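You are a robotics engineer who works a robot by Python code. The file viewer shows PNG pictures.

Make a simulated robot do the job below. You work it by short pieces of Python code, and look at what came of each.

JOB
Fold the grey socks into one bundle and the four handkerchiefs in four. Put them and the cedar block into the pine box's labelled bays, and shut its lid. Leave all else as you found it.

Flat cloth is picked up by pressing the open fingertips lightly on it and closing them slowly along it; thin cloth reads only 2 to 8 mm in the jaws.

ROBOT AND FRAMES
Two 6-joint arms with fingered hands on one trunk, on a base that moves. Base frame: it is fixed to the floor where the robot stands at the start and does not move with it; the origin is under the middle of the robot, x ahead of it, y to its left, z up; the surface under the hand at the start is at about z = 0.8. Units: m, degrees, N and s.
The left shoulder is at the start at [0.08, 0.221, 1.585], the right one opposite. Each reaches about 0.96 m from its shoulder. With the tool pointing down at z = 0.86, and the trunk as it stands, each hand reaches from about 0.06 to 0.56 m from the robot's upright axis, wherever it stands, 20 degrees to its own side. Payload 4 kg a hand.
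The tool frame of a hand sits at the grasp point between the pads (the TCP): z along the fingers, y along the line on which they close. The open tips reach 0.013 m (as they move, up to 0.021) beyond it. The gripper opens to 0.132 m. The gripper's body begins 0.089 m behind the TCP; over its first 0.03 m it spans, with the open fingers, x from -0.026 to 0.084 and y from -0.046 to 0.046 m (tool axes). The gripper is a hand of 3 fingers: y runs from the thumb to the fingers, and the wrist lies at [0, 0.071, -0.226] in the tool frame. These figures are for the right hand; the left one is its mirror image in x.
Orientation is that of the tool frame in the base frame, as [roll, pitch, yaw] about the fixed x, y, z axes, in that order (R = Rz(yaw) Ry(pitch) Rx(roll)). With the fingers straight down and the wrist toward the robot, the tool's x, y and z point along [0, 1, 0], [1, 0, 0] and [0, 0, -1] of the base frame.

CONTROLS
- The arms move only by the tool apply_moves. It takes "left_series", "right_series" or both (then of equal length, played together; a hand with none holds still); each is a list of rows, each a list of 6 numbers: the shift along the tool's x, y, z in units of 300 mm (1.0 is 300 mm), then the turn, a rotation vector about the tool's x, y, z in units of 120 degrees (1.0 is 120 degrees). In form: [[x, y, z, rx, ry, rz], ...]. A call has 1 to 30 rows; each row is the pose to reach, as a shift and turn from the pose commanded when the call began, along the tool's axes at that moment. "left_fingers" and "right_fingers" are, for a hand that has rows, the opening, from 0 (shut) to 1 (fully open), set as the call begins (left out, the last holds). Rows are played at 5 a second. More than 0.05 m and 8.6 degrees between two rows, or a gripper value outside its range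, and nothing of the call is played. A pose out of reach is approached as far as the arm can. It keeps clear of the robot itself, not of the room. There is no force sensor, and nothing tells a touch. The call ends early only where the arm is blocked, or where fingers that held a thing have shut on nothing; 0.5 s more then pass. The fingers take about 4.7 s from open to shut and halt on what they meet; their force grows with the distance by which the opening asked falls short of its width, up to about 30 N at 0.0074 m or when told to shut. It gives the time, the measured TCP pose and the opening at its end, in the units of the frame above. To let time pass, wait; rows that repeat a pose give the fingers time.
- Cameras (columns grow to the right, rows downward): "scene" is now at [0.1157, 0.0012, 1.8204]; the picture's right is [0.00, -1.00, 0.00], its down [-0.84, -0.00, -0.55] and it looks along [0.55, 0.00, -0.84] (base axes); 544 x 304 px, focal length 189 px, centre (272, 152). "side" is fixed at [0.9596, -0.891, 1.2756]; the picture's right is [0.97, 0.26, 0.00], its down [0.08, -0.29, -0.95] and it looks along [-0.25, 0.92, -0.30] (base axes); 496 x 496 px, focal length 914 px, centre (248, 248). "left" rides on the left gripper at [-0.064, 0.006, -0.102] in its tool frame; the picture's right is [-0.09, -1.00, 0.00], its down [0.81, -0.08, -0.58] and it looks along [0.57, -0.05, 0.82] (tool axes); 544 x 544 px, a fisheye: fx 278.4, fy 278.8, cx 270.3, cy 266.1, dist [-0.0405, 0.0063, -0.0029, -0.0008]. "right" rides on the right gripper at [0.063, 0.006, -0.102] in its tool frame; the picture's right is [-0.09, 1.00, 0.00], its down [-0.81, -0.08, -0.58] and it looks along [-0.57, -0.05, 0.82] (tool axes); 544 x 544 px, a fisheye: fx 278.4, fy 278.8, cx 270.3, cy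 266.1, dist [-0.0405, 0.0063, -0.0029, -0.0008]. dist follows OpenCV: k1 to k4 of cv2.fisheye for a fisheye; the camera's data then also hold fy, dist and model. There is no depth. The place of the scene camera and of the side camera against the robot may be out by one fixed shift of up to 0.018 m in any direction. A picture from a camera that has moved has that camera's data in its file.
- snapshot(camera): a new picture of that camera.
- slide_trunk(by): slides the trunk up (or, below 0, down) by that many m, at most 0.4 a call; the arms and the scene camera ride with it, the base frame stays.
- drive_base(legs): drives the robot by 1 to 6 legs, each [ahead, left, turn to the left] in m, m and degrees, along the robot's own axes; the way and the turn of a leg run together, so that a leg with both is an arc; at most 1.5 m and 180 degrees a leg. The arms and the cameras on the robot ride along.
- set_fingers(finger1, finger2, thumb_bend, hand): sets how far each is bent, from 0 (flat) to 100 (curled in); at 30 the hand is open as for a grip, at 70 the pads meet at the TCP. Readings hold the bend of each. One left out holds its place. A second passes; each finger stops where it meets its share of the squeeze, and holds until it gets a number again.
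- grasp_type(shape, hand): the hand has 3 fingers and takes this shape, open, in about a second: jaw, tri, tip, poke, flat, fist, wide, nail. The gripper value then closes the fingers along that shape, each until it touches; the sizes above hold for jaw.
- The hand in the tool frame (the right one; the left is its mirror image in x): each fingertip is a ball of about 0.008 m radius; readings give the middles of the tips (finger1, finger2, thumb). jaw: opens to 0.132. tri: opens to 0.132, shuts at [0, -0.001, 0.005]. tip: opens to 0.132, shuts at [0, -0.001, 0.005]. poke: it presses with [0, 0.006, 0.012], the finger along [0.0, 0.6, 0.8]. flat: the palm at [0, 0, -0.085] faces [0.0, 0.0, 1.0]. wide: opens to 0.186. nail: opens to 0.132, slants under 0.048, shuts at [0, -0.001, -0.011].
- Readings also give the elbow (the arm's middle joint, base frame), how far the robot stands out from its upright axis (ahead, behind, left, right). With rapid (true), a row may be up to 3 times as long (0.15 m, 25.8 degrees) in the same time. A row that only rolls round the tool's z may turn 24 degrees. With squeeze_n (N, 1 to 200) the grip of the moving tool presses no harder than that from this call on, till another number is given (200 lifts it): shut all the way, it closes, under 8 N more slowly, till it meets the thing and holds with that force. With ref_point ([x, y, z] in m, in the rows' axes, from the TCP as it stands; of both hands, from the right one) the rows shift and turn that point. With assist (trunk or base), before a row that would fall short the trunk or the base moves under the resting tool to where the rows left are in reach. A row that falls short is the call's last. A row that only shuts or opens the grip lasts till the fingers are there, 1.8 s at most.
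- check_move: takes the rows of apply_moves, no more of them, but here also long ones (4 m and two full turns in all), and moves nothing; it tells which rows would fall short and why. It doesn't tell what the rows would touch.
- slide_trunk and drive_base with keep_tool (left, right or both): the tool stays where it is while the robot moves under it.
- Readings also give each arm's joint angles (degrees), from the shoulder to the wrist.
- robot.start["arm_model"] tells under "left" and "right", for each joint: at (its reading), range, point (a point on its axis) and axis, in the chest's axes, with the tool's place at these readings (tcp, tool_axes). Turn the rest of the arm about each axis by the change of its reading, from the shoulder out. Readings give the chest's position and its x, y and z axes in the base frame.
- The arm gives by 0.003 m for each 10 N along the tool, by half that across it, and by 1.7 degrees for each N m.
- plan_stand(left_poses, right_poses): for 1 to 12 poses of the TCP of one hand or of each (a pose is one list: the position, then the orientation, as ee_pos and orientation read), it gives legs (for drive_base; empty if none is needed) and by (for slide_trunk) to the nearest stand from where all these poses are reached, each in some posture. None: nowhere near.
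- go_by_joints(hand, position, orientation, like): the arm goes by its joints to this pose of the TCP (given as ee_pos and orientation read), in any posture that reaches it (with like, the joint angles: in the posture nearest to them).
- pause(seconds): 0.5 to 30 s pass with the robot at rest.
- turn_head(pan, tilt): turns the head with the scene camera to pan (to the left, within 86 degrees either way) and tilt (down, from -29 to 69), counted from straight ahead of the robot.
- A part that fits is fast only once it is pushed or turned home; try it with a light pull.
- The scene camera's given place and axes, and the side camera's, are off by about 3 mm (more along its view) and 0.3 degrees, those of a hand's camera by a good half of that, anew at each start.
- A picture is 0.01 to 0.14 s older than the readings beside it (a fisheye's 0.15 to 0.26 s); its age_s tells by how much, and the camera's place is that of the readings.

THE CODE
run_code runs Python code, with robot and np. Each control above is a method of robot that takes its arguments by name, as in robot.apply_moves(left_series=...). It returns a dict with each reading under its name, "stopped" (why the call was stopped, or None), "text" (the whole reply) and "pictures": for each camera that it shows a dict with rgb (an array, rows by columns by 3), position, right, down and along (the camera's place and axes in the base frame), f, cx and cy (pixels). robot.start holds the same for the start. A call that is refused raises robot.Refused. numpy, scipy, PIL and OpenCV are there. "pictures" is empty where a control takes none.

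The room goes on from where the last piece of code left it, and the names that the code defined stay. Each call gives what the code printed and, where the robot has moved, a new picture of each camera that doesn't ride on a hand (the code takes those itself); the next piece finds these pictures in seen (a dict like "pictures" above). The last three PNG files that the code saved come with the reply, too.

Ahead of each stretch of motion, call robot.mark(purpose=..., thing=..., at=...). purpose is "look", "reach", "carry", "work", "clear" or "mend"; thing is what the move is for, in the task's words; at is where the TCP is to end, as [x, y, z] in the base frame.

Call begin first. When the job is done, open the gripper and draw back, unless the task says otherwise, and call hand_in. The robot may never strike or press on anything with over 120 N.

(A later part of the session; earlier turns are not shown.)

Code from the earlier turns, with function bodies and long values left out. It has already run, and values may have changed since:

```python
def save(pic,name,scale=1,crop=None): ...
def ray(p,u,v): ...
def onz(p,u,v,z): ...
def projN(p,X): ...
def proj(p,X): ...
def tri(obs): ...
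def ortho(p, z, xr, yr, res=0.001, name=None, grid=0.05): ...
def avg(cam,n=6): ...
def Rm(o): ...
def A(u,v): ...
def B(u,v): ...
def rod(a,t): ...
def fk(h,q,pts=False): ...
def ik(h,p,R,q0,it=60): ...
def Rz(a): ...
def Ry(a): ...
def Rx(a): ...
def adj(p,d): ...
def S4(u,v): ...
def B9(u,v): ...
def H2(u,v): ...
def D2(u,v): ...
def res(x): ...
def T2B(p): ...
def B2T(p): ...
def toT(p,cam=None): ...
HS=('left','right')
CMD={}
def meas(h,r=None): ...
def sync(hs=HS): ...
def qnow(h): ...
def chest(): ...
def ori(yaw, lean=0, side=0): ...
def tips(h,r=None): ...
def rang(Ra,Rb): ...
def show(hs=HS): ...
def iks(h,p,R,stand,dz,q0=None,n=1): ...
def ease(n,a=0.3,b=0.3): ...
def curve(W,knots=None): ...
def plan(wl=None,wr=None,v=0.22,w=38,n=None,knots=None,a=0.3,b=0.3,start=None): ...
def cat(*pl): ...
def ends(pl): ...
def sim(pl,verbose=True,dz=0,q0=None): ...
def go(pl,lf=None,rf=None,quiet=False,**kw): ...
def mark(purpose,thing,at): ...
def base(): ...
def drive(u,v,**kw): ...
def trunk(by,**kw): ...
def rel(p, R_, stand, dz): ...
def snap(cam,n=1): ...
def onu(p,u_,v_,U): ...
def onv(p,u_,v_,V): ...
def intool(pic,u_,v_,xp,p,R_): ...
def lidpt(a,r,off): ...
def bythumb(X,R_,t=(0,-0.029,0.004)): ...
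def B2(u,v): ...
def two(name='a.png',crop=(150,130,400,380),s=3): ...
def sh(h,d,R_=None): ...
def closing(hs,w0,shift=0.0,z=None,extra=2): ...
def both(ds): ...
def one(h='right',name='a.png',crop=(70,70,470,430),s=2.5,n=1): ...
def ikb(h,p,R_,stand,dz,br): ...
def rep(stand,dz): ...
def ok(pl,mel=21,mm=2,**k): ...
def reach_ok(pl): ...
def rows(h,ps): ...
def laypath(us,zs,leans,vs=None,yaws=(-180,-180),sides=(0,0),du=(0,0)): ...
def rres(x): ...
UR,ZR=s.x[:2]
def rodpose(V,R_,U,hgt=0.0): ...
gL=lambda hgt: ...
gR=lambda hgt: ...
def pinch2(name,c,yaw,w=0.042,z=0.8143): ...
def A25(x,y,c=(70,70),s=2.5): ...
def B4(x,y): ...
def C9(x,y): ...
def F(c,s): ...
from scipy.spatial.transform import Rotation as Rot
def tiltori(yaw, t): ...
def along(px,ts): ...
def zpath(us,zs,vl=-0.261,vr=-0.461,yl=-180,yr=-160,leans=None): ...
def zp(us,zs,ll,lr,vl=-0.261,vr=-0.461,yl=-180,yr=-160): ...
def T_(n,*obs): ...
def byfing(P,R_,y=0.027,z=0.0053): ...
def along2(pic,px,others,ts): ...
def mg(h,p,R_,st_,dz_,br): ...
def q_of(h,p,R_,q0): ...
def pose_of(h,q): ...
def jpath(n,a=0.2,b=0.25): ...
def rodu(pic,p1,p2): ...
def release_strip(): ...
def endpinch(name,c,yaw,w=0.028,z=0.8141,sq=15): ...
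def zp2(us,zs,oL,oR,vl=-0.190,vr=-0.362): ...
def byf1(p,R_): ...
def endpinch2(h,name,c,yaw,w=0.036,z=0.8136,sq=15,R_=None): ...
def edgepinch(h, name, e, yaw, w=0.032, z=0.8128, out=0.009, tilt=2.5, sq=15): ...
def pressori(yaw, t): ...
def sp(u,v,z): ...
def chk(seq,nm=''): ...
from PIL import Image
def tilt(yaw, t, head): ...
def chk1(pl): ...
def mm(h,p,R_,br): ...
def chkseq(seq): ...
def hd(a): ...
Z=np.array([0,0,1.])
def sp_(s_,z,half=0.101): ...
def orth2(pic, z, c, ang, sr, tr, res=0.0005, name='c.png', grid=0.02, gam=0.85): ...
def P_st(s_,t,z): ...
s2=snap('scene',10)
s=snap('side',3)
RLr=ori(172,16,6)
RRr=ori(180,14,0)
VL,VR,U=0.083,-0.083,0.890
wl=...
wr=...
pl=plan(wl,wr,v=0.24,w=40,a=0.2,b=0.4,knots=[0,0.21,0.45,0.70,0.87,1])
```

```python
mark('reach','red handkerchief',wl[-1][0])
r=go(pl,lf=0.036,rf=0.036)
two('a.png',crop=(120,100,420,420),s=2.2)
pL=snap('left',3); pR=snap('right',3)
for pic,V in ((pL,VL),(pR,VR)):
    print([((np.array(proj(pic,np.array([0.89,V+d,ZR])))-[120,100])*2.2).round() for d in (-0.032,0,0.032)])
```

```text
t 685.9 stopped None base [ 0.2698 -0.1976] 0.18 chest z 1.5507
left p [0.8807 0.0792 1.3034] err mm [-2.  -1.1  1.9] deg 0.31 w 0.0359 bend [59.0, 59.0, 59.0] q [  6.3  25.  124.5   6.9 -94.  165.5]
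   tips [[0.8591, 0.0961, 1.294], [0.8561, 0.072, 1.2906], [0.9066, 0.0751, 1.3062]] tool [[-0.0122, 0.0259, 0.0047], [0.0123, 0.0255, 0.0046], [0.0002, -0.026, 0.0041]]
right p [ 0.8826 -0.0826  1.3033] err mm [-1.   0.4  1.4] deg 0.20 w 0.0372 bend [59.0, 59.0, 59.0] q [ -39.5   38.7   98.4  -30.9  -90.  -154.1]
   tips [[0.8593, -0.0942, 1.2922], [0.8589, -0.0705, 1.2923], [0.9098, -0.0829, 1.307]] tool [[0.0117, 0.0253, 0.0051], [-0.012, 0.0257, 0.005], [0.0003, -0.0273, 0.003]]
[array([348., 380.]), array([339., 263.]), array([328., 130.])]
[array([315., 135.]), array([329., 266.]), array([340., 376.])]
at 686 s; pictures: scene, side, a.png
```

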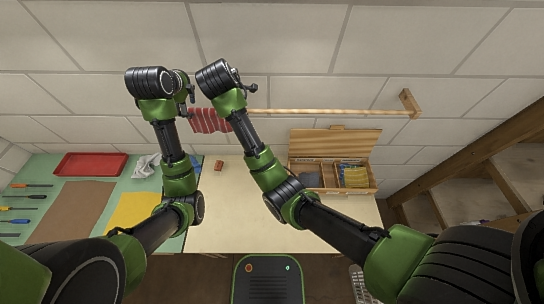

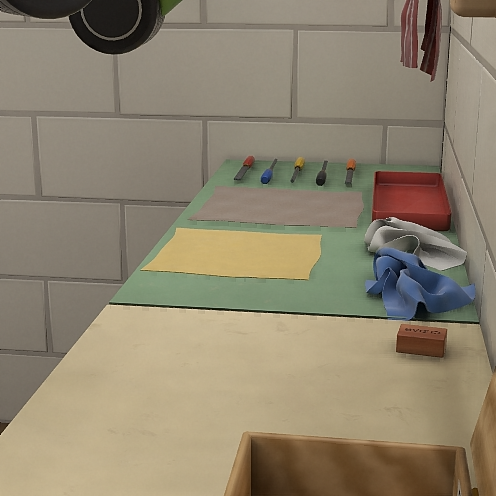

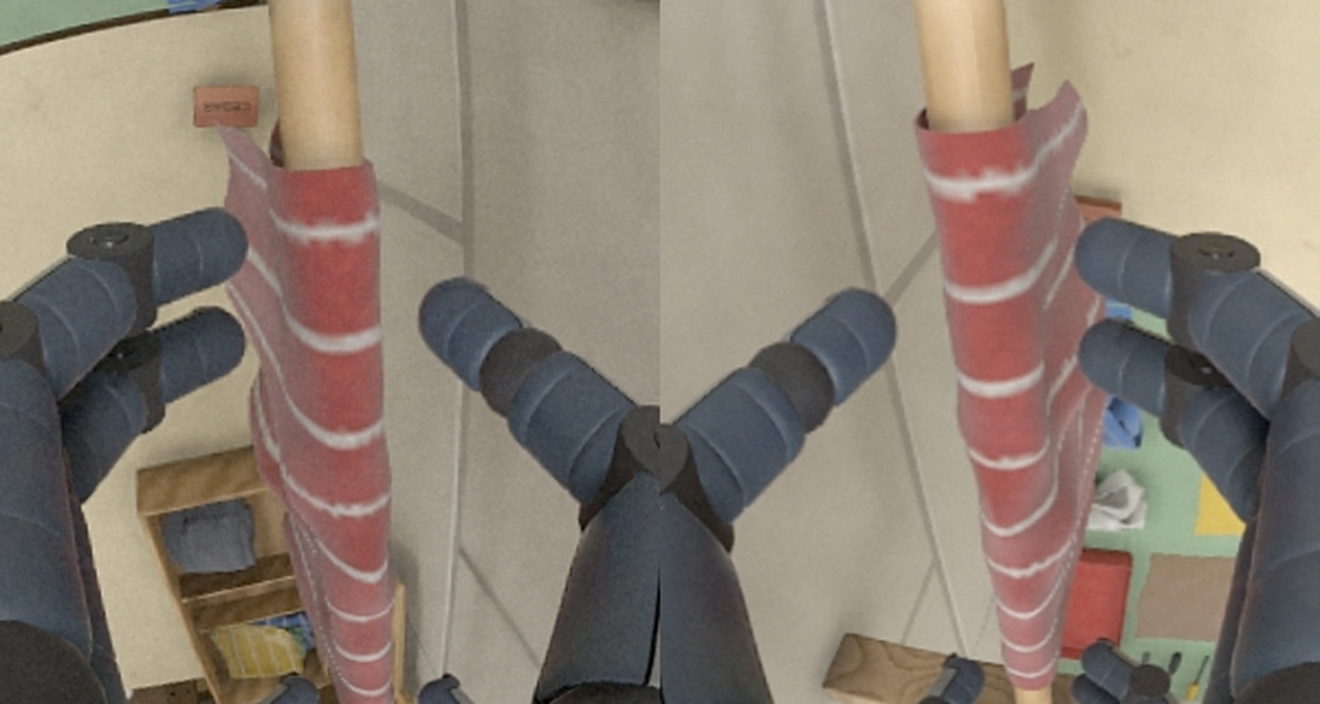

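```python
VL,VR,UL,UR=0.082,-0.086,0.8902,0.8915
pl=plan([rodpose(VL,RLr,UL,-0.003)],[rodpose(VR,RRr,UR,-0.003)],v=0.05,a=0.3,b=0.5)
mark('reach','red handkerchief',pl['left'][-1][0])
r=go(pl,quiet=True)
hs_=[-0.003]*4+list(np.linspace(-0.001,0.010,7))+list(np.linspace(0.011,0.019,8))+[0.020]
pl={'left':[rodpose(VL,RLr,UL,h) for h in hs_],'right':[rodpose(VR,RRr,UR,h) for h in hs_]}
if not r['stopped']:
    mark('work','red handkerchief',pl['left'][-1][0])
    r=go(pl,lf=0,rf=0,squeeze_n=8)
two('a.png',crop=(120,100,420,420),s=2.2)
s=snap('side',2); Image.fromarray(s['rgb'][0:110,370:480]).resize((880,880),Image.LANCZOS).save('b.png')
```

```text
t 693.1 stopped None base [ 0.2699 -0.1977] 0.18 chest z 1.5507
left p [0.8816 0.0791 1.3019] err mm [-1.8 -0.4  2.3] deg 0.35 w 0.0055 bend [71.0, 71.0, 68.0] q [  6.2  24.9 124.2   6.9 -93.6 165.4]
   tips [[0.877, 0.0928, 1.2991], [0.8765, 0.069, 1.295], [0.8897, 0.0776, 1.3021]] tool [[-0.0123, 0.0075, 0.0028], [0.0116, 0.0049, 0.0041], [0.0004, -0.008, 0.0019]]
right p [ 0.885  -0.0861  1.3018] err mm [-0.6 -0.1  1.9] deg 0.33 w 0.0061 bend [70.0, 70.0, 77.0] q [ -39.    38.6   98.2  -30.4  -89.6 -154.3]
   tips [[0.8767, -0.0982, 1.2961], [0.8773, -0.0747, 1.2961], [0.891, -0.0862, 1.3014]] tool [[0.0121, 0.0094, 0.0034], [-0.0114, 0.0089, 0.0037], [0.0001, -0.0057, 0.0018]]
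at 694 s; pictures: scene, side, a.png, b.png
```

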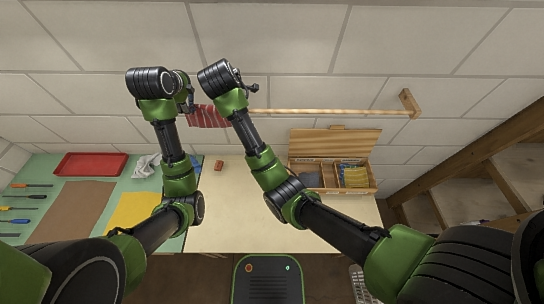

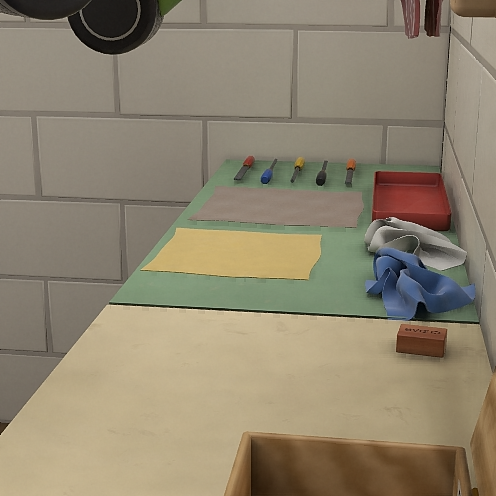

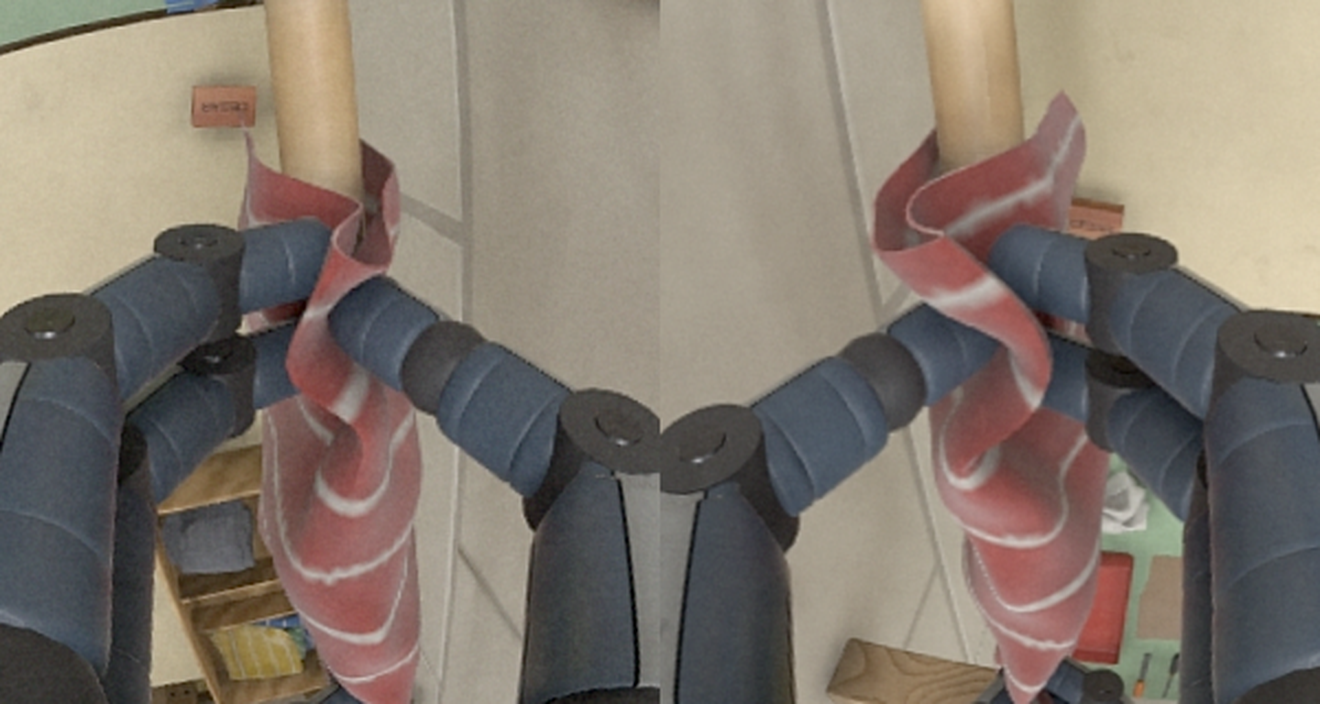

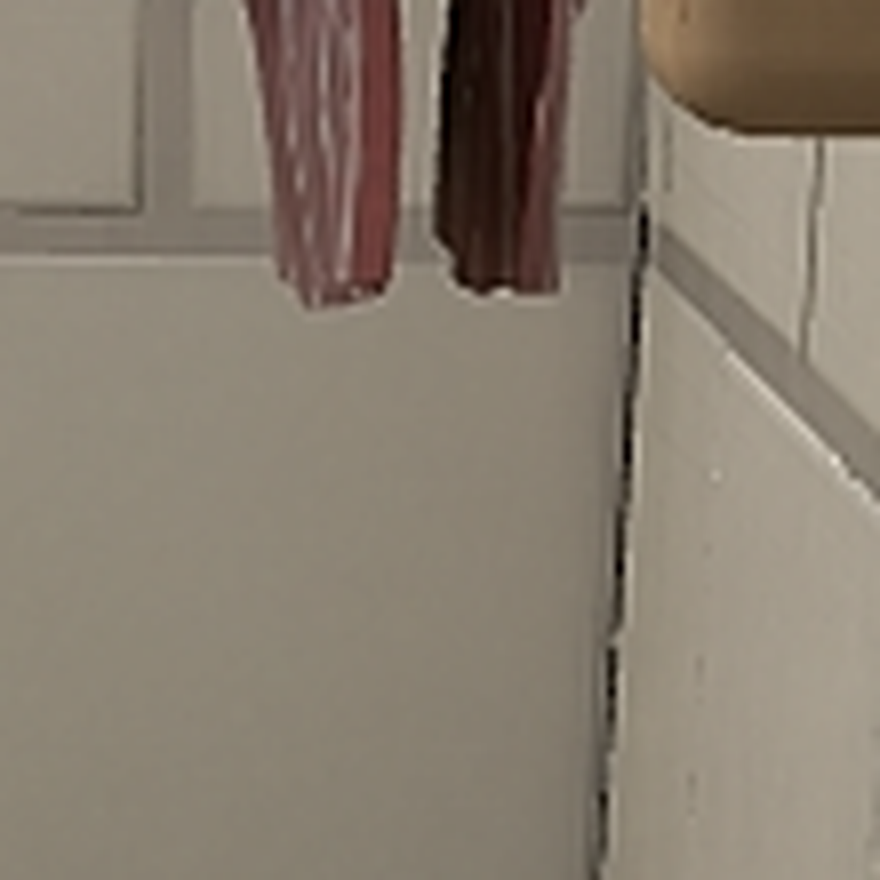

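```python
AN=15; c1=np.array([0.643,-0.14,0]); e1=hd(AN); a1=hd(AN+90); HW=0.0835
cs=c1+0.138*e1
path=[((0.868,-0.003,1.352),0,(170,20,7),(180,17,2)),((0.83,-0.006,1.398),0,(169,24,8),(180,20,4)),((0.795,-0.018,1.345),2,(166,22,4),(182,19,6)),((0.772,-0.055,1.19),7,(164,16,-4),(186,14,8)),((0.772,-0.09,1.03),13,(168,8,-6),(191,7,8)),((cs[0],cs[1],0.95),15,(172,2,-5),(194,2,6))]
wl=[(np.array(c)+HW*hd(an+90),ori(*ol)) for c,an,ol,or_ in path]
wr=[(np.array(c)-HW*hd(an+90),ori(*or_)) for c,an,ol,or_ in path]
pl=plan(wl,wr,v=0.2,w=35,a=0.25,b=0.3,knots=[0,.12,.25,.40,.62,.85,1])
d=[float(np.linalg.norm(a[0]-b[0])) for a,b in zip(pl['left'],pl['right'])]; print(len(d),min(d),max(d),np.linalg.norm(CMD['left'][0]-CMD['right'][0]))
def lay_(s_,z,yl,yr): return (c1+s_*e1+HW*a1+Z*z,ori(yl,0,-5)),(c1+s_*e1-HW*a1+Z*z,ori(yr,0,5))
LW=[lay_(0.142,0.914,173,194),lay_(0.11,0.888,173,194),lay_(0.06,0.853,172,194),lay_(0.025,0.822,171,194)]
print([(mm('left',*a,1)[0],mm('right',*b,-1)[0]) for a,b in LW])
if ok(pl) and reach_ok(pl):
    mark('carry','red handkerchief',wl[-1][0])
    r=go(pl,squeeze_n=20)
    two('a.png',crop=(120,60,420,400),s=2.2)
    s=snap('side',2); Image.fromarray(s['rgb'][200:460,180:440]).resize((1040,1040),Image.LANCZOS).save('b.png')
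    s2=snap('scene',4); Image.fromarray(s2['rgb'][140:230,200:310]).resize((990,810),Image.LANCZOS).save('c.png')
```

```text
26 0.16567850830333514 0.16713011768273786 0.16555228198266966
[(-3, 10), (-4, 12), (-6, 16), (-9, 21)]
sim left n 26 margin -2 (25, array([ -3.,  -8., 104.,   8., -54., 174.])) max joint step 6 err 0.0001 end [ -3.  -8. 104.   8. -54. 174.]
sim right n 26 margin 10 (25, array([ -27.,    6.,   89.,   -7.,  -51., -162.])) max joint step 5 err 0.0001 end [ -27.    6.   89.   -7.  -51. -162.]
NOT OK left elbow min 104.0 margin -2.0
at 694 s; pictures: none, as the robot has not moved
```

```python
for yl in (163,166,170):
  for ll,sl in ((0,0),(0,-10),(0,-18),(0,10),(-8,0),(-8,-10),(8,0),(8,-10)):
    print(yl,ll,sl,[mm('left',c1+s_*e1+HW*a1+Z*z,ori(yl,ll,sl),1)[0] for s_,z in ((0.138,0.95),(0.11,0.888),(0.06,0.853),(0.025,0.822),(-0.013,0.836))])
```

```text
163 0 0 [7, 7, 3, -2, -11]
163 0 -10 [14, 18, 19, 21, 15]
163 0 -18 [19, 26, 30, 35, 32]
163 0 10 [1, -3, -12, -20, -28]
163 -8 0 [6, 6, 3, 0, -6]
163 -8 -10 [11, 15, 15, 16, 12]
163 8 0 [9, 9, 2, -7, -22]
163 8 -10 [17, 23, 26, 29, 19]
166 0 0 [3, 2, -3, -9, -18]
166 0 -10 [10, 13, 14, 14, 8]
166 0 -18 [15, 21, 26, 30, 27]
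166 0 10 [-4, -8, -17, -26, -34]
166 -8 0 [2, 2, -2, -6, -12]
166 -8 -10 [8, 11, 11, 11, 6]
166 8 0 [4, 3, -5, -16, -31]
166 8 -10 [13, 18, 19, 20, 9]
170 0 0 [-3, -5, -11, -18, -27]
170 0 -10 [4, 7, 6, 5, -2]
170 0 -18 [9, 15, 19, 23, 18]
170 0 10 [-9, -15, -24, -34, -41]
170 -8 0 [-3, -4, -8, -13, -19]
170 -8 -10 [3, 5, 4, 4, -1]
170 8 0 [-3, -6, -15, -28, -42]
170 8 -10 [6, 10, 9, 8, -6]
at 694 s; pictures: none, as the robot has not moved
```

```python
AN=13; c1=np.array([0.643,-0.14,0]); e1=hd(AN); a1=hd(AN+90)
cs=c1+0.138*e1
path=[((0.868,-0.003,1.352),0,(170,20,7),(180,17,2)),((0.83,-0.006,1.398),0,(169,24,8),(180,20,4)),((0.795,-0.018,1.345),2,(166,22,4),(182,19,6)),((0.772,-0.055,1.19),6,(163,16,-4),(185,14,8)),((0.772,-0.092,1.03),11,(165,8,-10),(189,7,8)),((cs[0],cs[1],0.95),13,(168,3,-12),(191,2,6))]
wl=[(np.array(c)+HW*hd(an+90),ori(*ol)) for c,an,ol,or_ in path]
wr=[(np.array(c)-HW*hd(an+90),ori(*or_)) for c,an,ol,or_ in path]
pl=plan(wl,wr,v=0.2,w=35,a=0.25,b=0.3,knots=[0,.12,.25,.40,.62,.85,1])
if ok(pl) and reach_ok(pl):
    mark('carry','red handkerchief',wl[-1][0])
    r=go(pl,squeeze_n=20)
    two('a.png',crop=(120,60,420,400),s=2.2)
    s=snap('side',2); Image.fromarray(s['rgb'][200:460,180:440]).resize((1040,1040),Image.LANCZOS).save('b.png')
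    s2=snap('scene',4); Image.fromarray(s2['rgb'][140:230,200:310]).resize((990,810),Image.LANCZOS).save('c.png')
```

```text
sim left n 26 margin 3 (11, array([  9.,  14., 144.,  17., -98., 164.])) max joint step 6 err 0.0001 end [  2.  -8. 103.  22. -53. 164.]
sim right n 26 margin 13 (25, array([ -27.,    5.,   89.,   -9.,  -52., -159.])) max joint step 5 err 0.0001 end [ -27.    5.   89.   -9.  -52. -159.]
t 700.5 stopped None base [ 0.2698 -0.1976] 0.18 chest z 1.5507
left p [ 0.7586 -0.0269  0.9507] err mm [-0.1  0.7  0.7] deg 0.54 w 0.003 bend [71.0, 72.0, 69.0] q [  1.6  -8.8 103.6  22.  -52.7 164. ]
   tips [[0.7561, -0.0156, 0.944], [0.752, -0.038, 0.9479], [0.7666, -0.029, 0.9496]] tool [[-0.0116, 0.0052, 0.0041], [0.0115, 0.0046, 0.0046], [0.0001, -0.0081, 0.002]]
right p [ 0.7965 -0.1893  0.9509] err mm [0.3 1.1 0.9] deg 0.45 w 0.0036 bend [71.0, 71.0, 76.0] q [ -27.6    4.8   90.1   -9.3  -51.9 -158.2]
   tips [[0.7923, -0.2014, 0.945], [0.7876, -0.1787, 0.9473], [0.801, -0.1879, 0.9501]] tool [[0.0117, 0.0067, 0.0044], [-0.0116, 0.007, 0.0044], [-0.0004, -0.0046, 0.0011]]
at 701 s; pictures: scene, side, a.png, b.png, c.png
```

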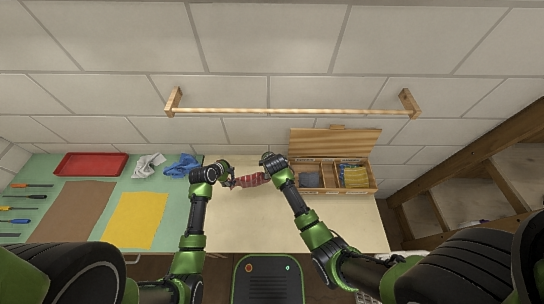

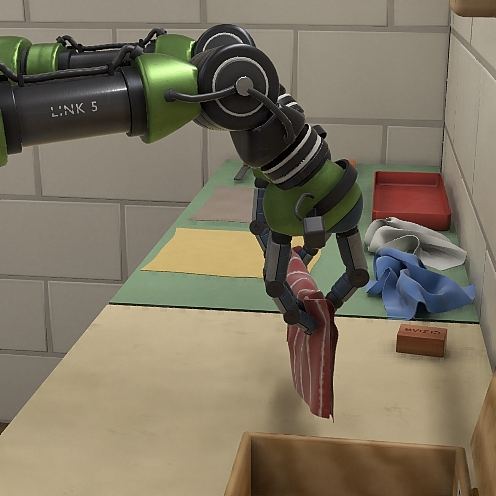

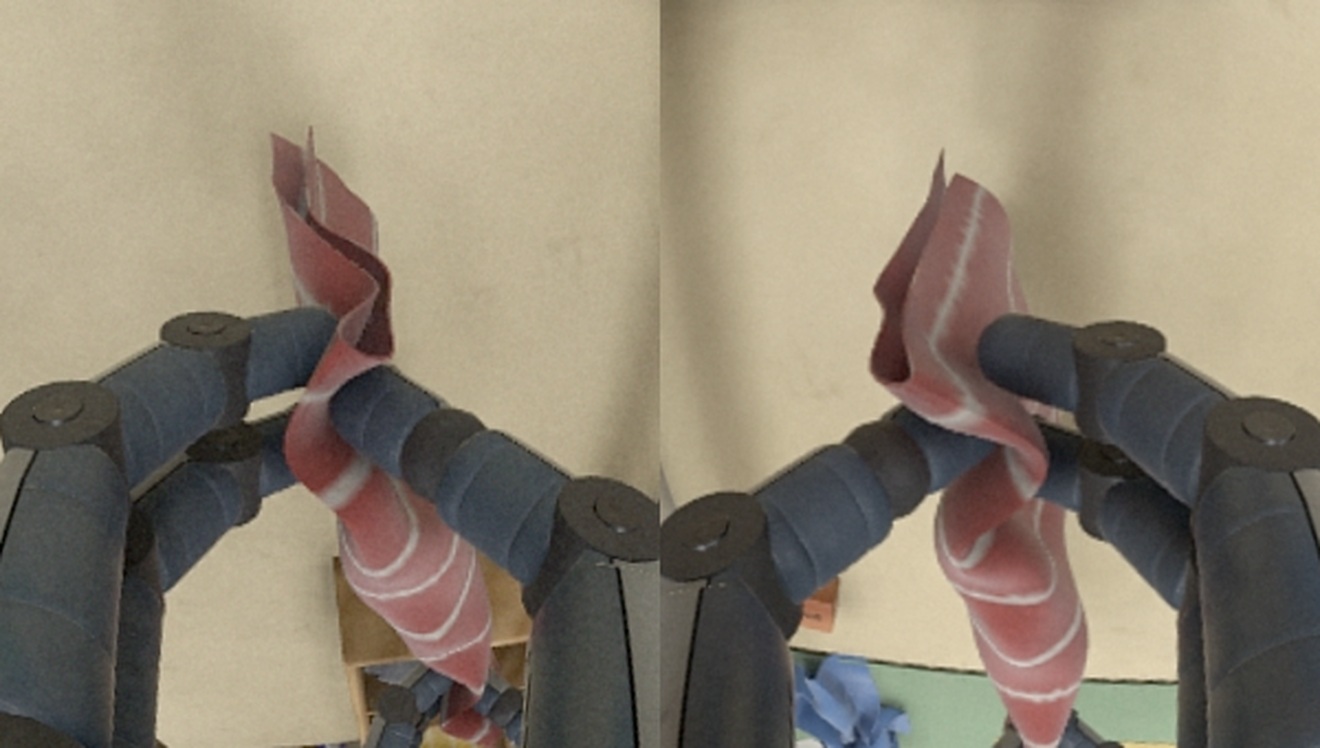

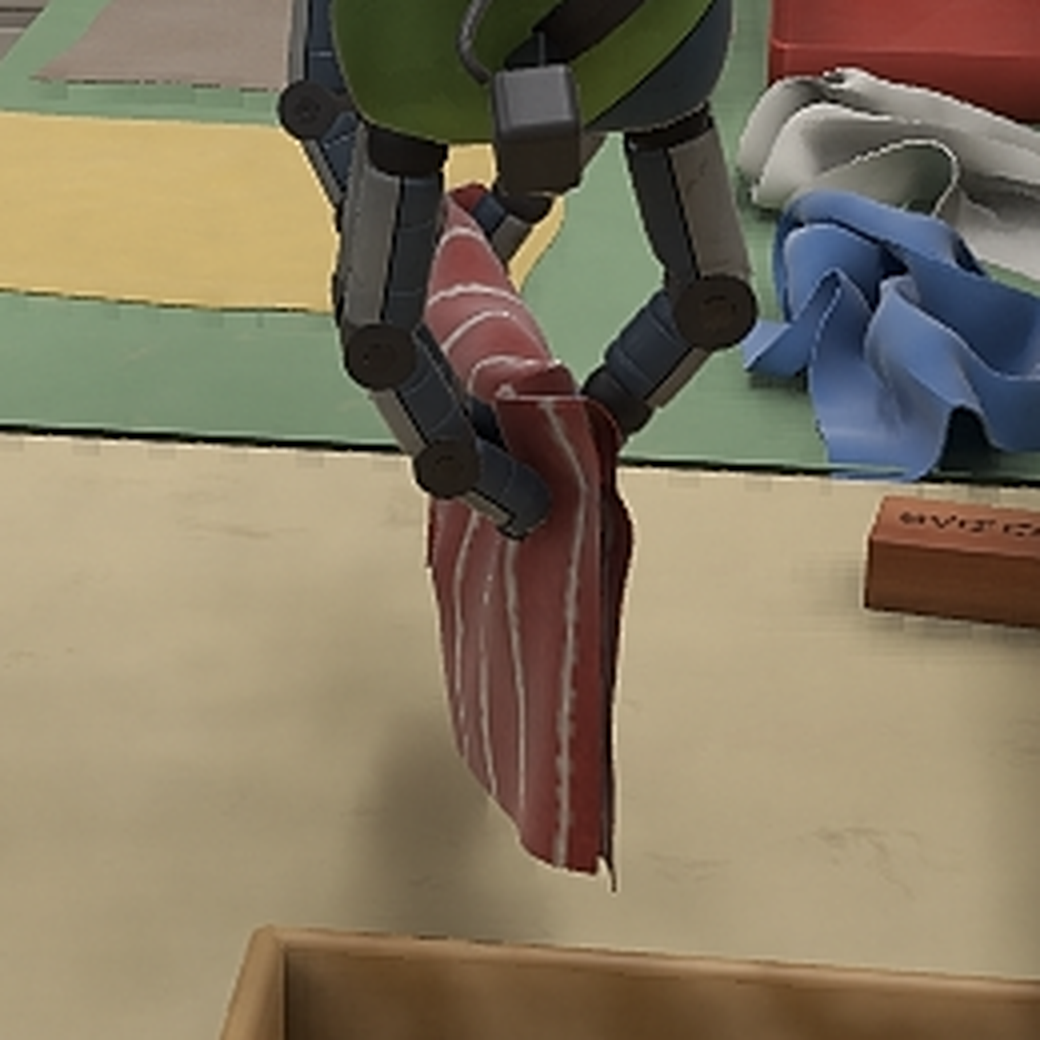

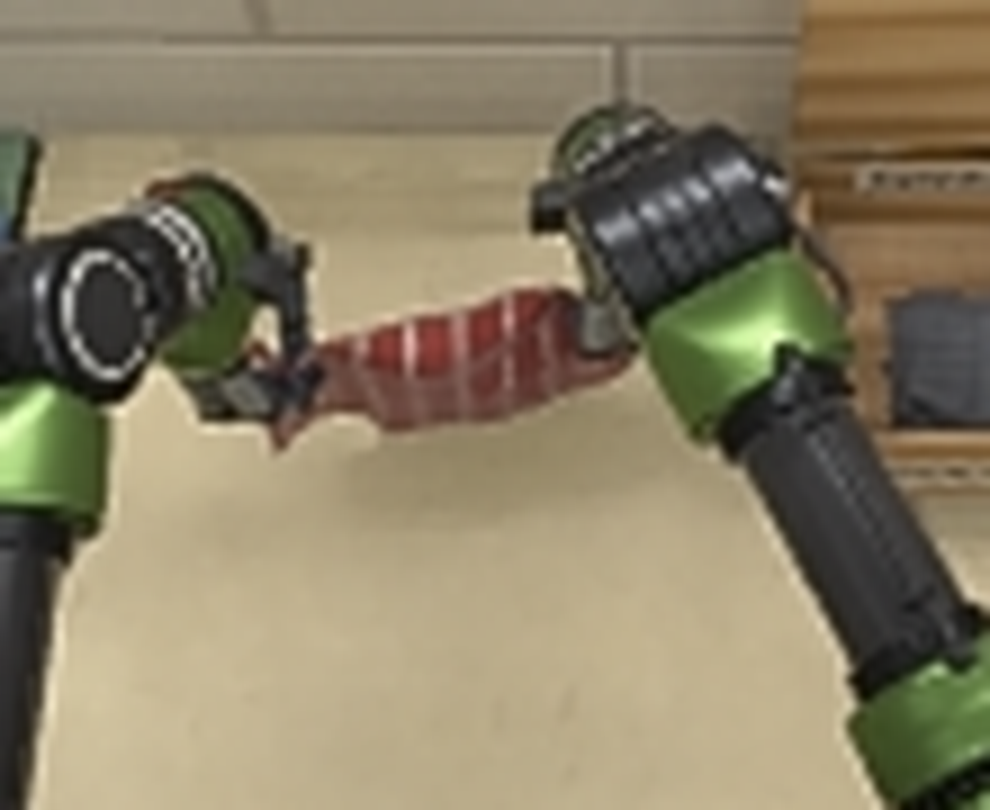

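```python
def lay_(s_,z,yl,yr): return (c1+s_*e1+HW*a1+Z*z,ori(yl,1,-12)),(c1+s_*e1-HW*a1+Z*z,ori(yr,0,4))
LW=[lay_(0.14,0.906,169,191),lay_(0.11,0.885,169,191),lay_(0.058,0.853,168,191),lay_(0.018,0.823,167,191)]
pl=plan([a for a,b in LW],[b for a,b in LW],v=0.10,w=30,a=0.25,b=0.35)
if ok(pl) and reach_ok(pl):
    mark('carry','red handkerchief',pl['left'][-1][0])
    r=go(pl)
    two('a.png',crop=(120,60,420,400),s=2.2)
    s=snap('side',2); Image.fromarray(s['rgb'][290:496,100:360]).resize((1040,824),Image.LANCZOS).save('b.png')
    s2=snap('scene',6); orth2(s2,0.806,c1,AN,(-0.06,0.16),(-0.16,0.16),0.00033,'c.png')
```

```text
sim left n 14 margin 8 (0, array([  2.,  -8., 101.,  22., -53., 164.])) max joint step 3 err 0.0000 end [ -4. -20.  91.  29. -32. 156.]
sim right n 14 margin 13 (0, array([ -27.,    6.,   88.,   -9.,  -52., -159.])) max joint step 4 err 0.0001 end [ -33.   -7.   81.  -20.  -37. -144.]
t 703.8 stopped None base [ 0.2698 -0.1976] 0.18 chest z 1.5507
left p [ 0.6413 -0.0538  0.8234] err mm [-0.4  0.8  0.4] deg 0.38 w 0.003 bend [71.0, 72.0, 69.0] q [ -4.2 -20.2  91.5  28.3 -31.5 156.3]
   tips [[0.639, -0.0424, 0.8168], [0.6343, -0.0647, 0.8208], [0.6492, -0.056, 0.822]] tool [[-0.0116, 0.0052, 0.0041], [0.0115, 0.0046, 0.0046], [0.0001, -0.0081, 0.002]]
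right p [ 0.6797 -0.2158  0.8247] err mm [0.4 1.6 1.7] deg 0.34 w 0.0036 bend [71.0, 71.0, 76.0] q [ -33.6   -7.2   82.2  -19.5  -36.9 -144.3]
   tips [[0.6754, -0.2282, 0.8194], [0.6706, -0.2054, 0.8211], [0.6842, -0.2144, 0.8237]] tool [[0.0117, 0.0067, 0.0044], [-0.0116, 0.007, 0.0044], [-0.0004, -0.0046, 0.0011]]
at 704 s; pictures: scene, side, a.png, b.png, c.png
```

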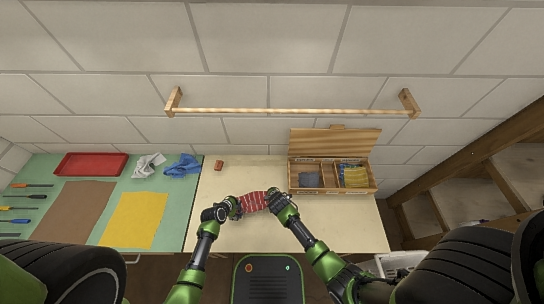

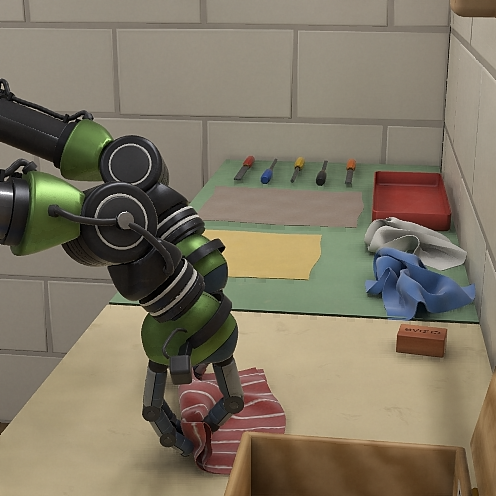

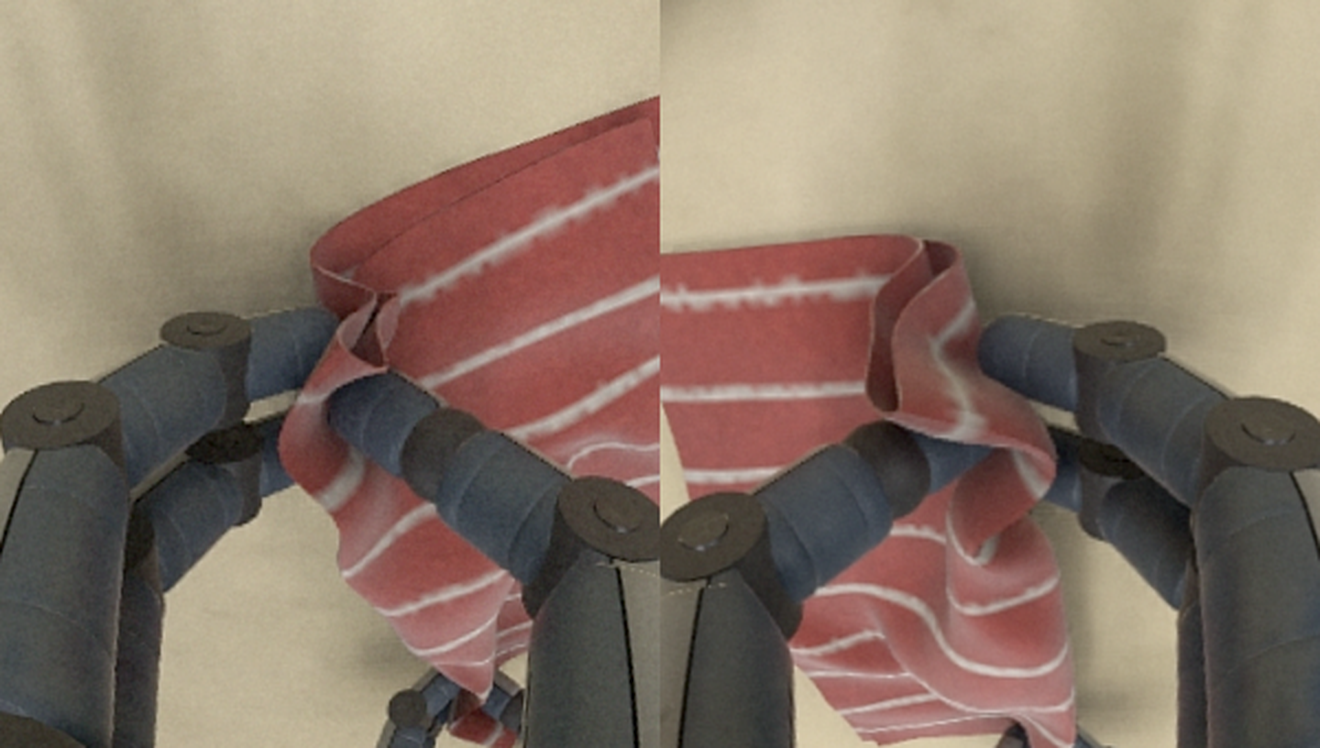

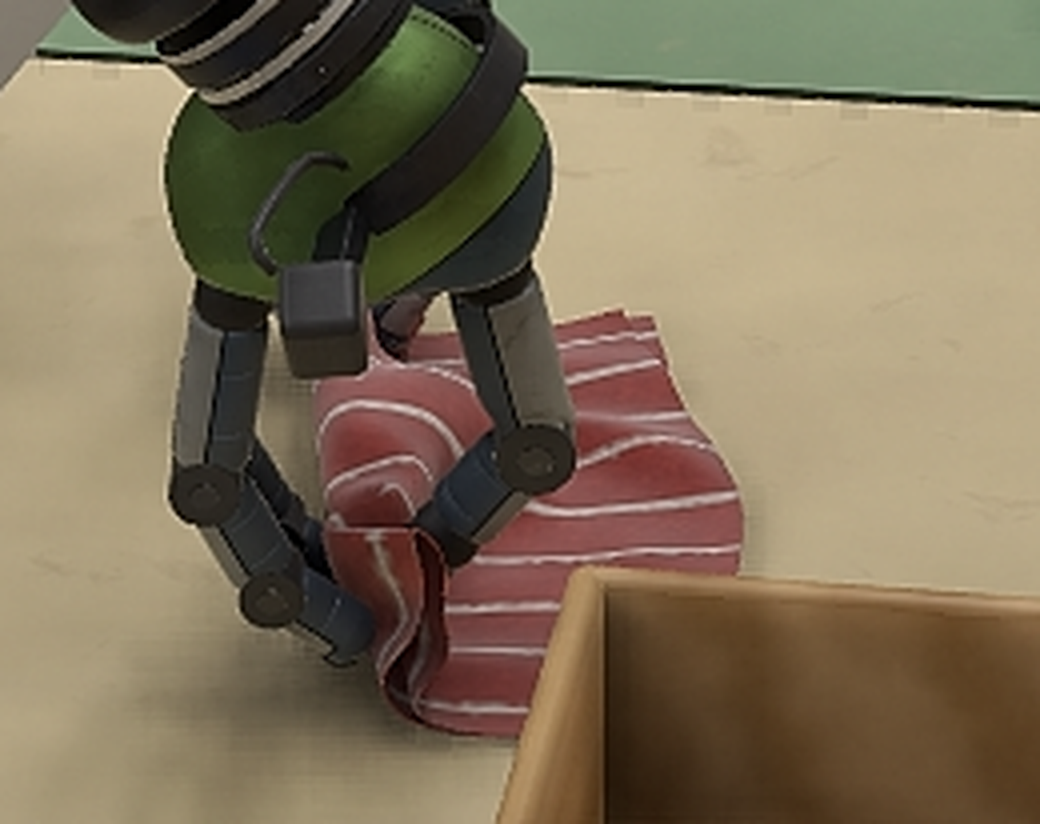

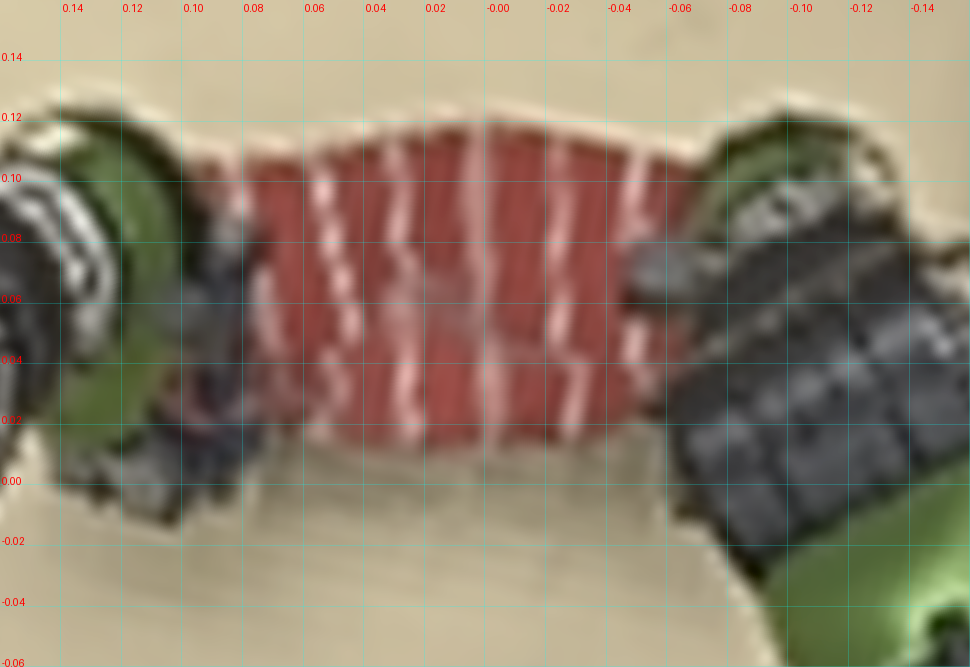

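```python
G=dict(CMD)
def relp(h,d,dzz,l,dy=0): return (G[h][0]-d*e1+Z*dzz,Rot.from_rotvec(a1*np.radians(l)).as_matrix()@Rz(dy)@G[h][1])
W={h:[relp(h,*x,dy=(-k*1.0 if h=='left' else 0)) for k,x in enumerate(((0.008,0.002,2),(0.022,0.006,4),(0.040,0.012,6)))] for h in HS}
pl=plan(W['left'],W['right'],n=8,a=0.4,b=0.0)
W2={h:[relp(h,*x,dy=(-5 if h=='left' else -3)) for x in ((0.053,0.03,5),(0.052,0.06,2),(0.04,0.085,0))] for h in HS}
pl=cat(pl,plan(W2['left'],W2['right'],n=5,a=0.0,b=0.5,start={h:pl[h][-1] for h in HS}))
if ok(pl) and reach_ok(pl):
    mark('clear','red handkerchief',pl['left'][-1][0])
    r=go(pl,lf=0.02,rf=0.02)
    s=snap('side',2); Image.fromarray(s['rgb'][290:496,100:360]).resize((1040,824),Image.LANCZOS).save('b.png')
    s2=snap('scene',6); orth2(s2,0.806,c1,AN,(-0.06,0.16),(-0.16,0.16),0.00033,'c.png')
    two('a.png',crop=(40,40,500,400),s=1.5)
```

```text
sim left n 13 margin 12 (12, array([ -5., -29., 111.,  25., -44., 160.])) max joint step 4 err 0.0001 end [ -5. -29. 111.  25. -44. 160.]
sim right n 13 margin 24 (7, array([ -34.,  -10.,   88.,  -15.,  -45., -148.])) max joint step 6 err 0.0001 end [ -37.  -15.  104.  -20.  -52. -142.]
t 707.4 stopped None base [ 0.2698 -0.1976] 0.18 chest z 1.5507
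left p [ 0.6019 -0.0629  0.9083] err mm [-0.9  0.7  0.3] deg 0.20 w 0.0203 bend [64.0, 64.0, 63.0] q [ -5.5 -29.3 112.1  25.1 -43.3 159.6]
   tips [[0.5881, -0.0478, 0.9005], [0.5811, -0.0692, 0.9041], [0.6194, -0.0693, 0.906]] tool [[-0.0113, 0.0182, 0.0045], [0.0114, 0.0182, 0.0054], [0.0001, -0.0184, 0.0036]]
right p [ 0.6397 -0.2252  0.9089] err mm [-0.6  1.1  0.9] deg 0.37 w 0.0213 bend [64.0, 64.0, 63.0] q [ -37.4  -16.   104.5  -20.4  -51.8 -141.6]
   tips [[0.6239, -0.2388, 0.9022], [0.6197, -0.2154, 0.9053], [0.6576, -0.2219, 0.9059]] tool [[0.0117, 0.0177, 0.0056], [-0.0122, 0.0185, 0.0042], [-0.0006, -0.0181, 0.0034]]
at 707 s; pictures: scene, side, b.png, c.png, a.png
```

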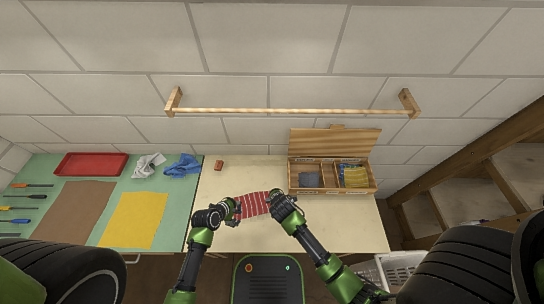

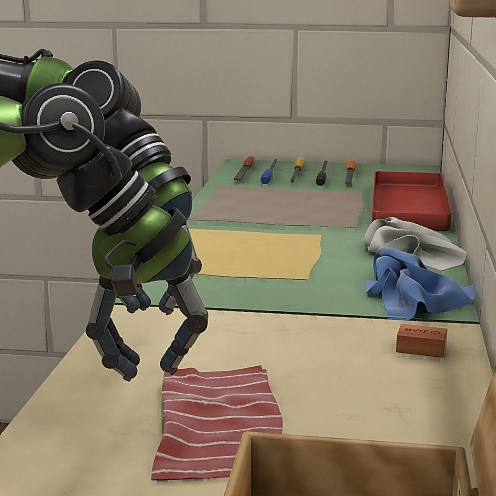

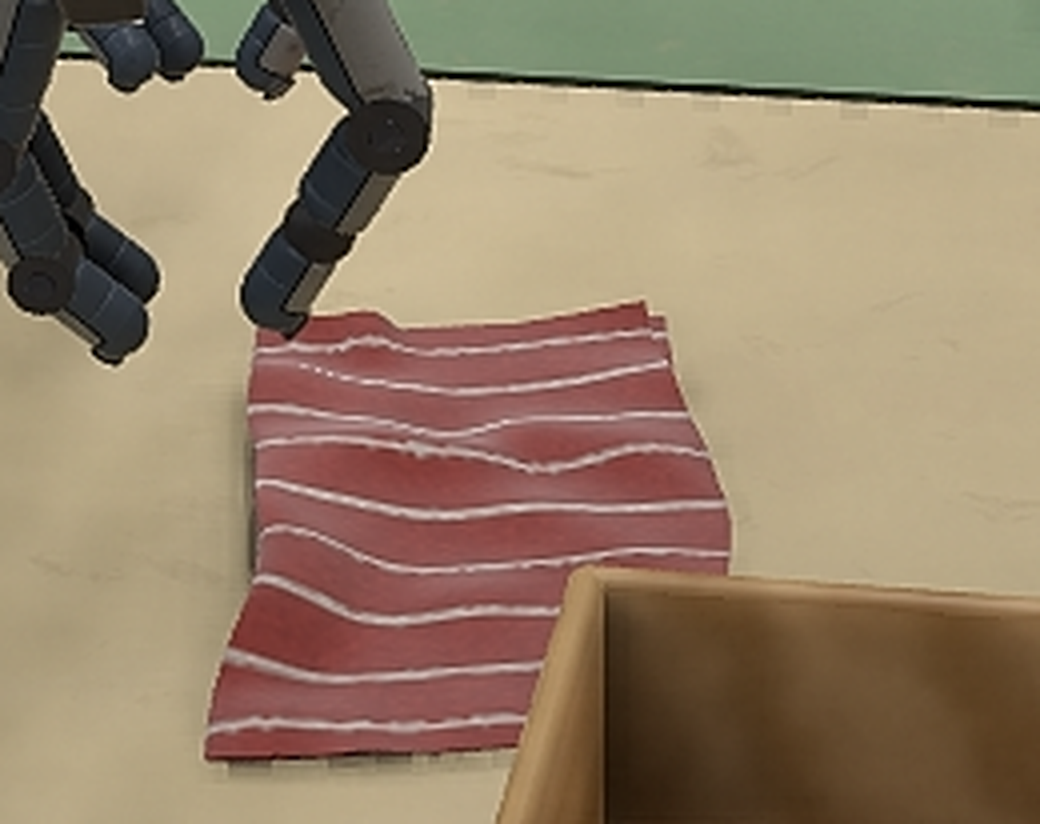

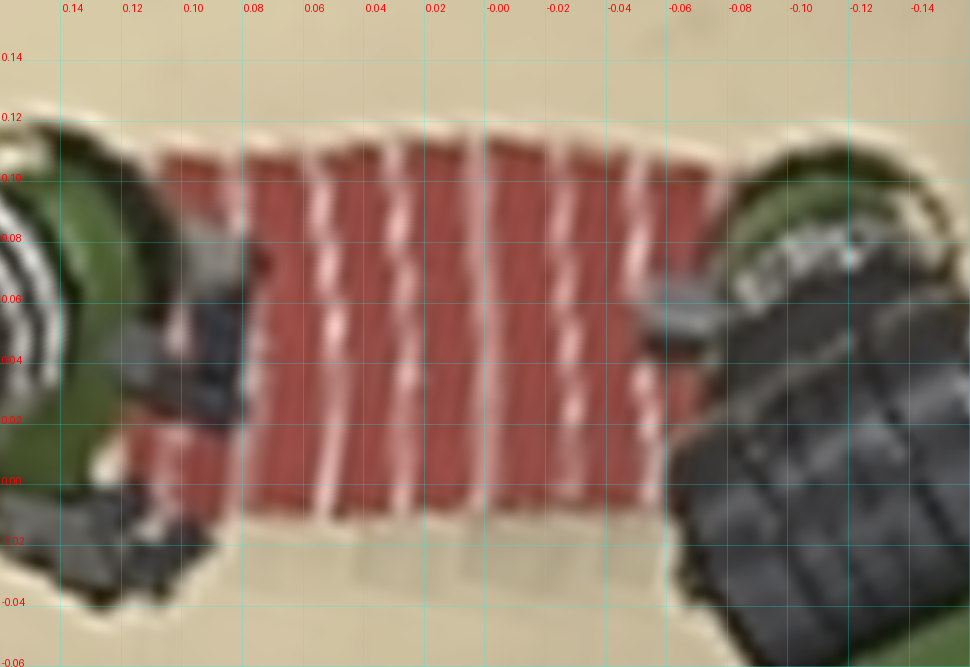

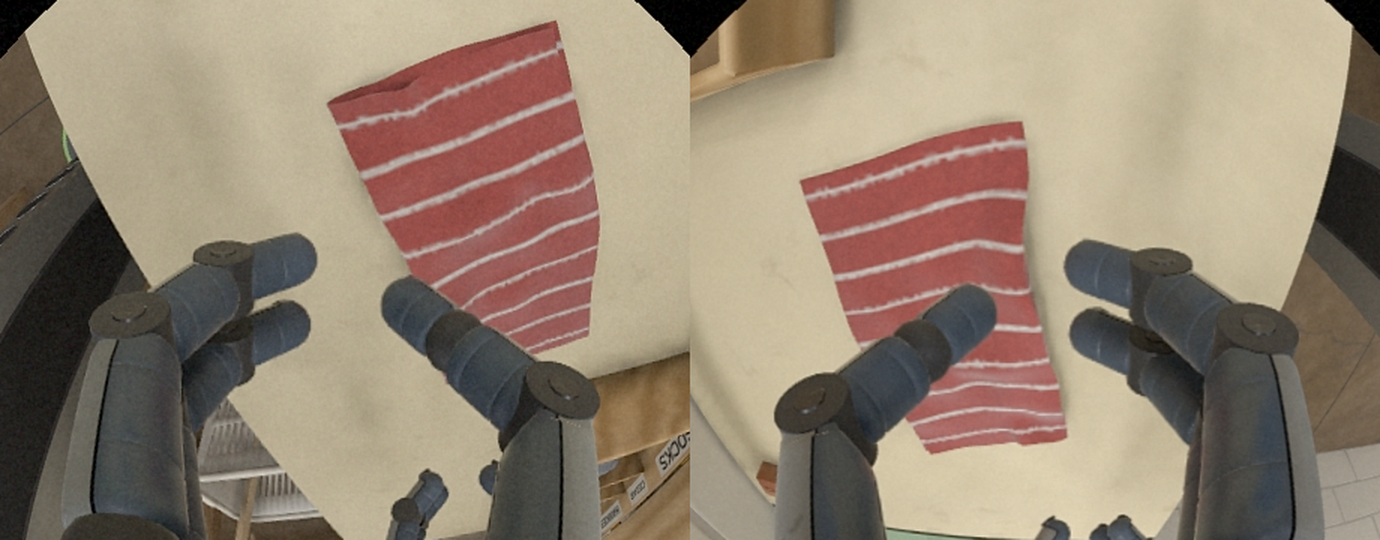

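```python
YW=103.5
def P1(s_,t,z): return c1+s_*e1+t*a1+Z*z
pc=P1(0.053,-0.001,0.8132); Rp=pressori(YW,1)
LS=(P1(0.175,0.07,0.875),tilt(YW+22,14,215))
wl=[(P1(0.06,0.125,0.915),ori(146,0,-10)),LS]
wr=[(P1(0.012,-0.06,0.90),ori(155,0,3)),(pc+Z*0.05,ori(112,0,0)),(pc+Z*0.022,Rp)]
pl=plan(wl,wr,v=0.15,w=38,b=0.25)
pl2=plan(None,[(pc,Rp)],n=4,a=0.0,b=0.7,start={'right':pl['right'][-1]})
pl={'left':pl['left']+[pl['left'][-1]]*4,'right':pl['right']+pl2['right']}
print([(d,t,mm('right',pc+Z*d,tilt(YW,t,YW),-1)[0]) for d in (0.0,0.045,0.10,0.155) for t in (0,10,20)])
if ok(pl) and reach_ok(pl):
    mark('reach','red handkerchief',pc)
    r=go(pl,rf=0.04,lf=0.03)
    print('give',meas('right')[0]-CMD['right'][0])
    two('a.png',crop=(100,90,440,430),s=2.0)
```

```text
[(0.0, 0, 20), (0.0, 10, 30), (0.0, 20, 35), (0.045, 0, 17), (0.045, 10, 21), (0.045, 20, 26), (0.1, 0, 8), (0.1, 10, 12), (0.1, 20, 17), (0.155, 0, 0), (0.155, 10, 4), (0.155, 20, 8)]
sim left n 18 margin 15 (0, array([ -4., -28., 111.,  27., -45., 157.])) max joint step 8 err 0.0000 end [  4.  14.  65.  43. -72. 115.]
sim right n 18 margin 20 (11, array([-48.,  20.,  55., -35., -95., -59.])) max joint step 8 err 0.0000 end [-47.  27.  36. -32. -87. -48.]
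t 711.6 stopped None base [ 0.2698 -0.1976] 0.18 chest z 1.5507
left p [ 0.7972 -0.0313  0.8761] err mm [-0.6  1.1  1.1] deg 0.34 w 0.0298 bend [61.0, 61.0, 61.0] q [  4.2  12.6  67.5  42.3 -72.1 115.8]
   tips [[0.7921, -0.0066, 0.8681], [0.7737, -0.0203, 0.8727], [0.811, -0.0517, 0.8715]] tool [[-0.0119, 0.0231, 0.0054], [0.0115, 0.0227, 0.0063], [-0.0004, -0.0246, 0.0046]]
right p [ 0.6954 -0.1269  0.8153] err mm [0.6 2.2 2.1] deg 0.36 w 0.0405 bend [58.0, 58.0, 57.0] q [-47.4  25.2  38.7 -31.6 -88.5 -47.8]
   tips [[0.6767, -0.1021, 0.8108], [0.7007, -0.0962, 0.8101], [0.7025, -0.155, 0.811]] tool [[0.0125, 0.0284, 0.0049], [-0.0122, 0.0286, 0.0056], [-0.0004, -0.029, 0.0039]]
give [0.00056049 0.00216375 0.0021    ]
at 712 s; pictures: scene, side, a.png
```

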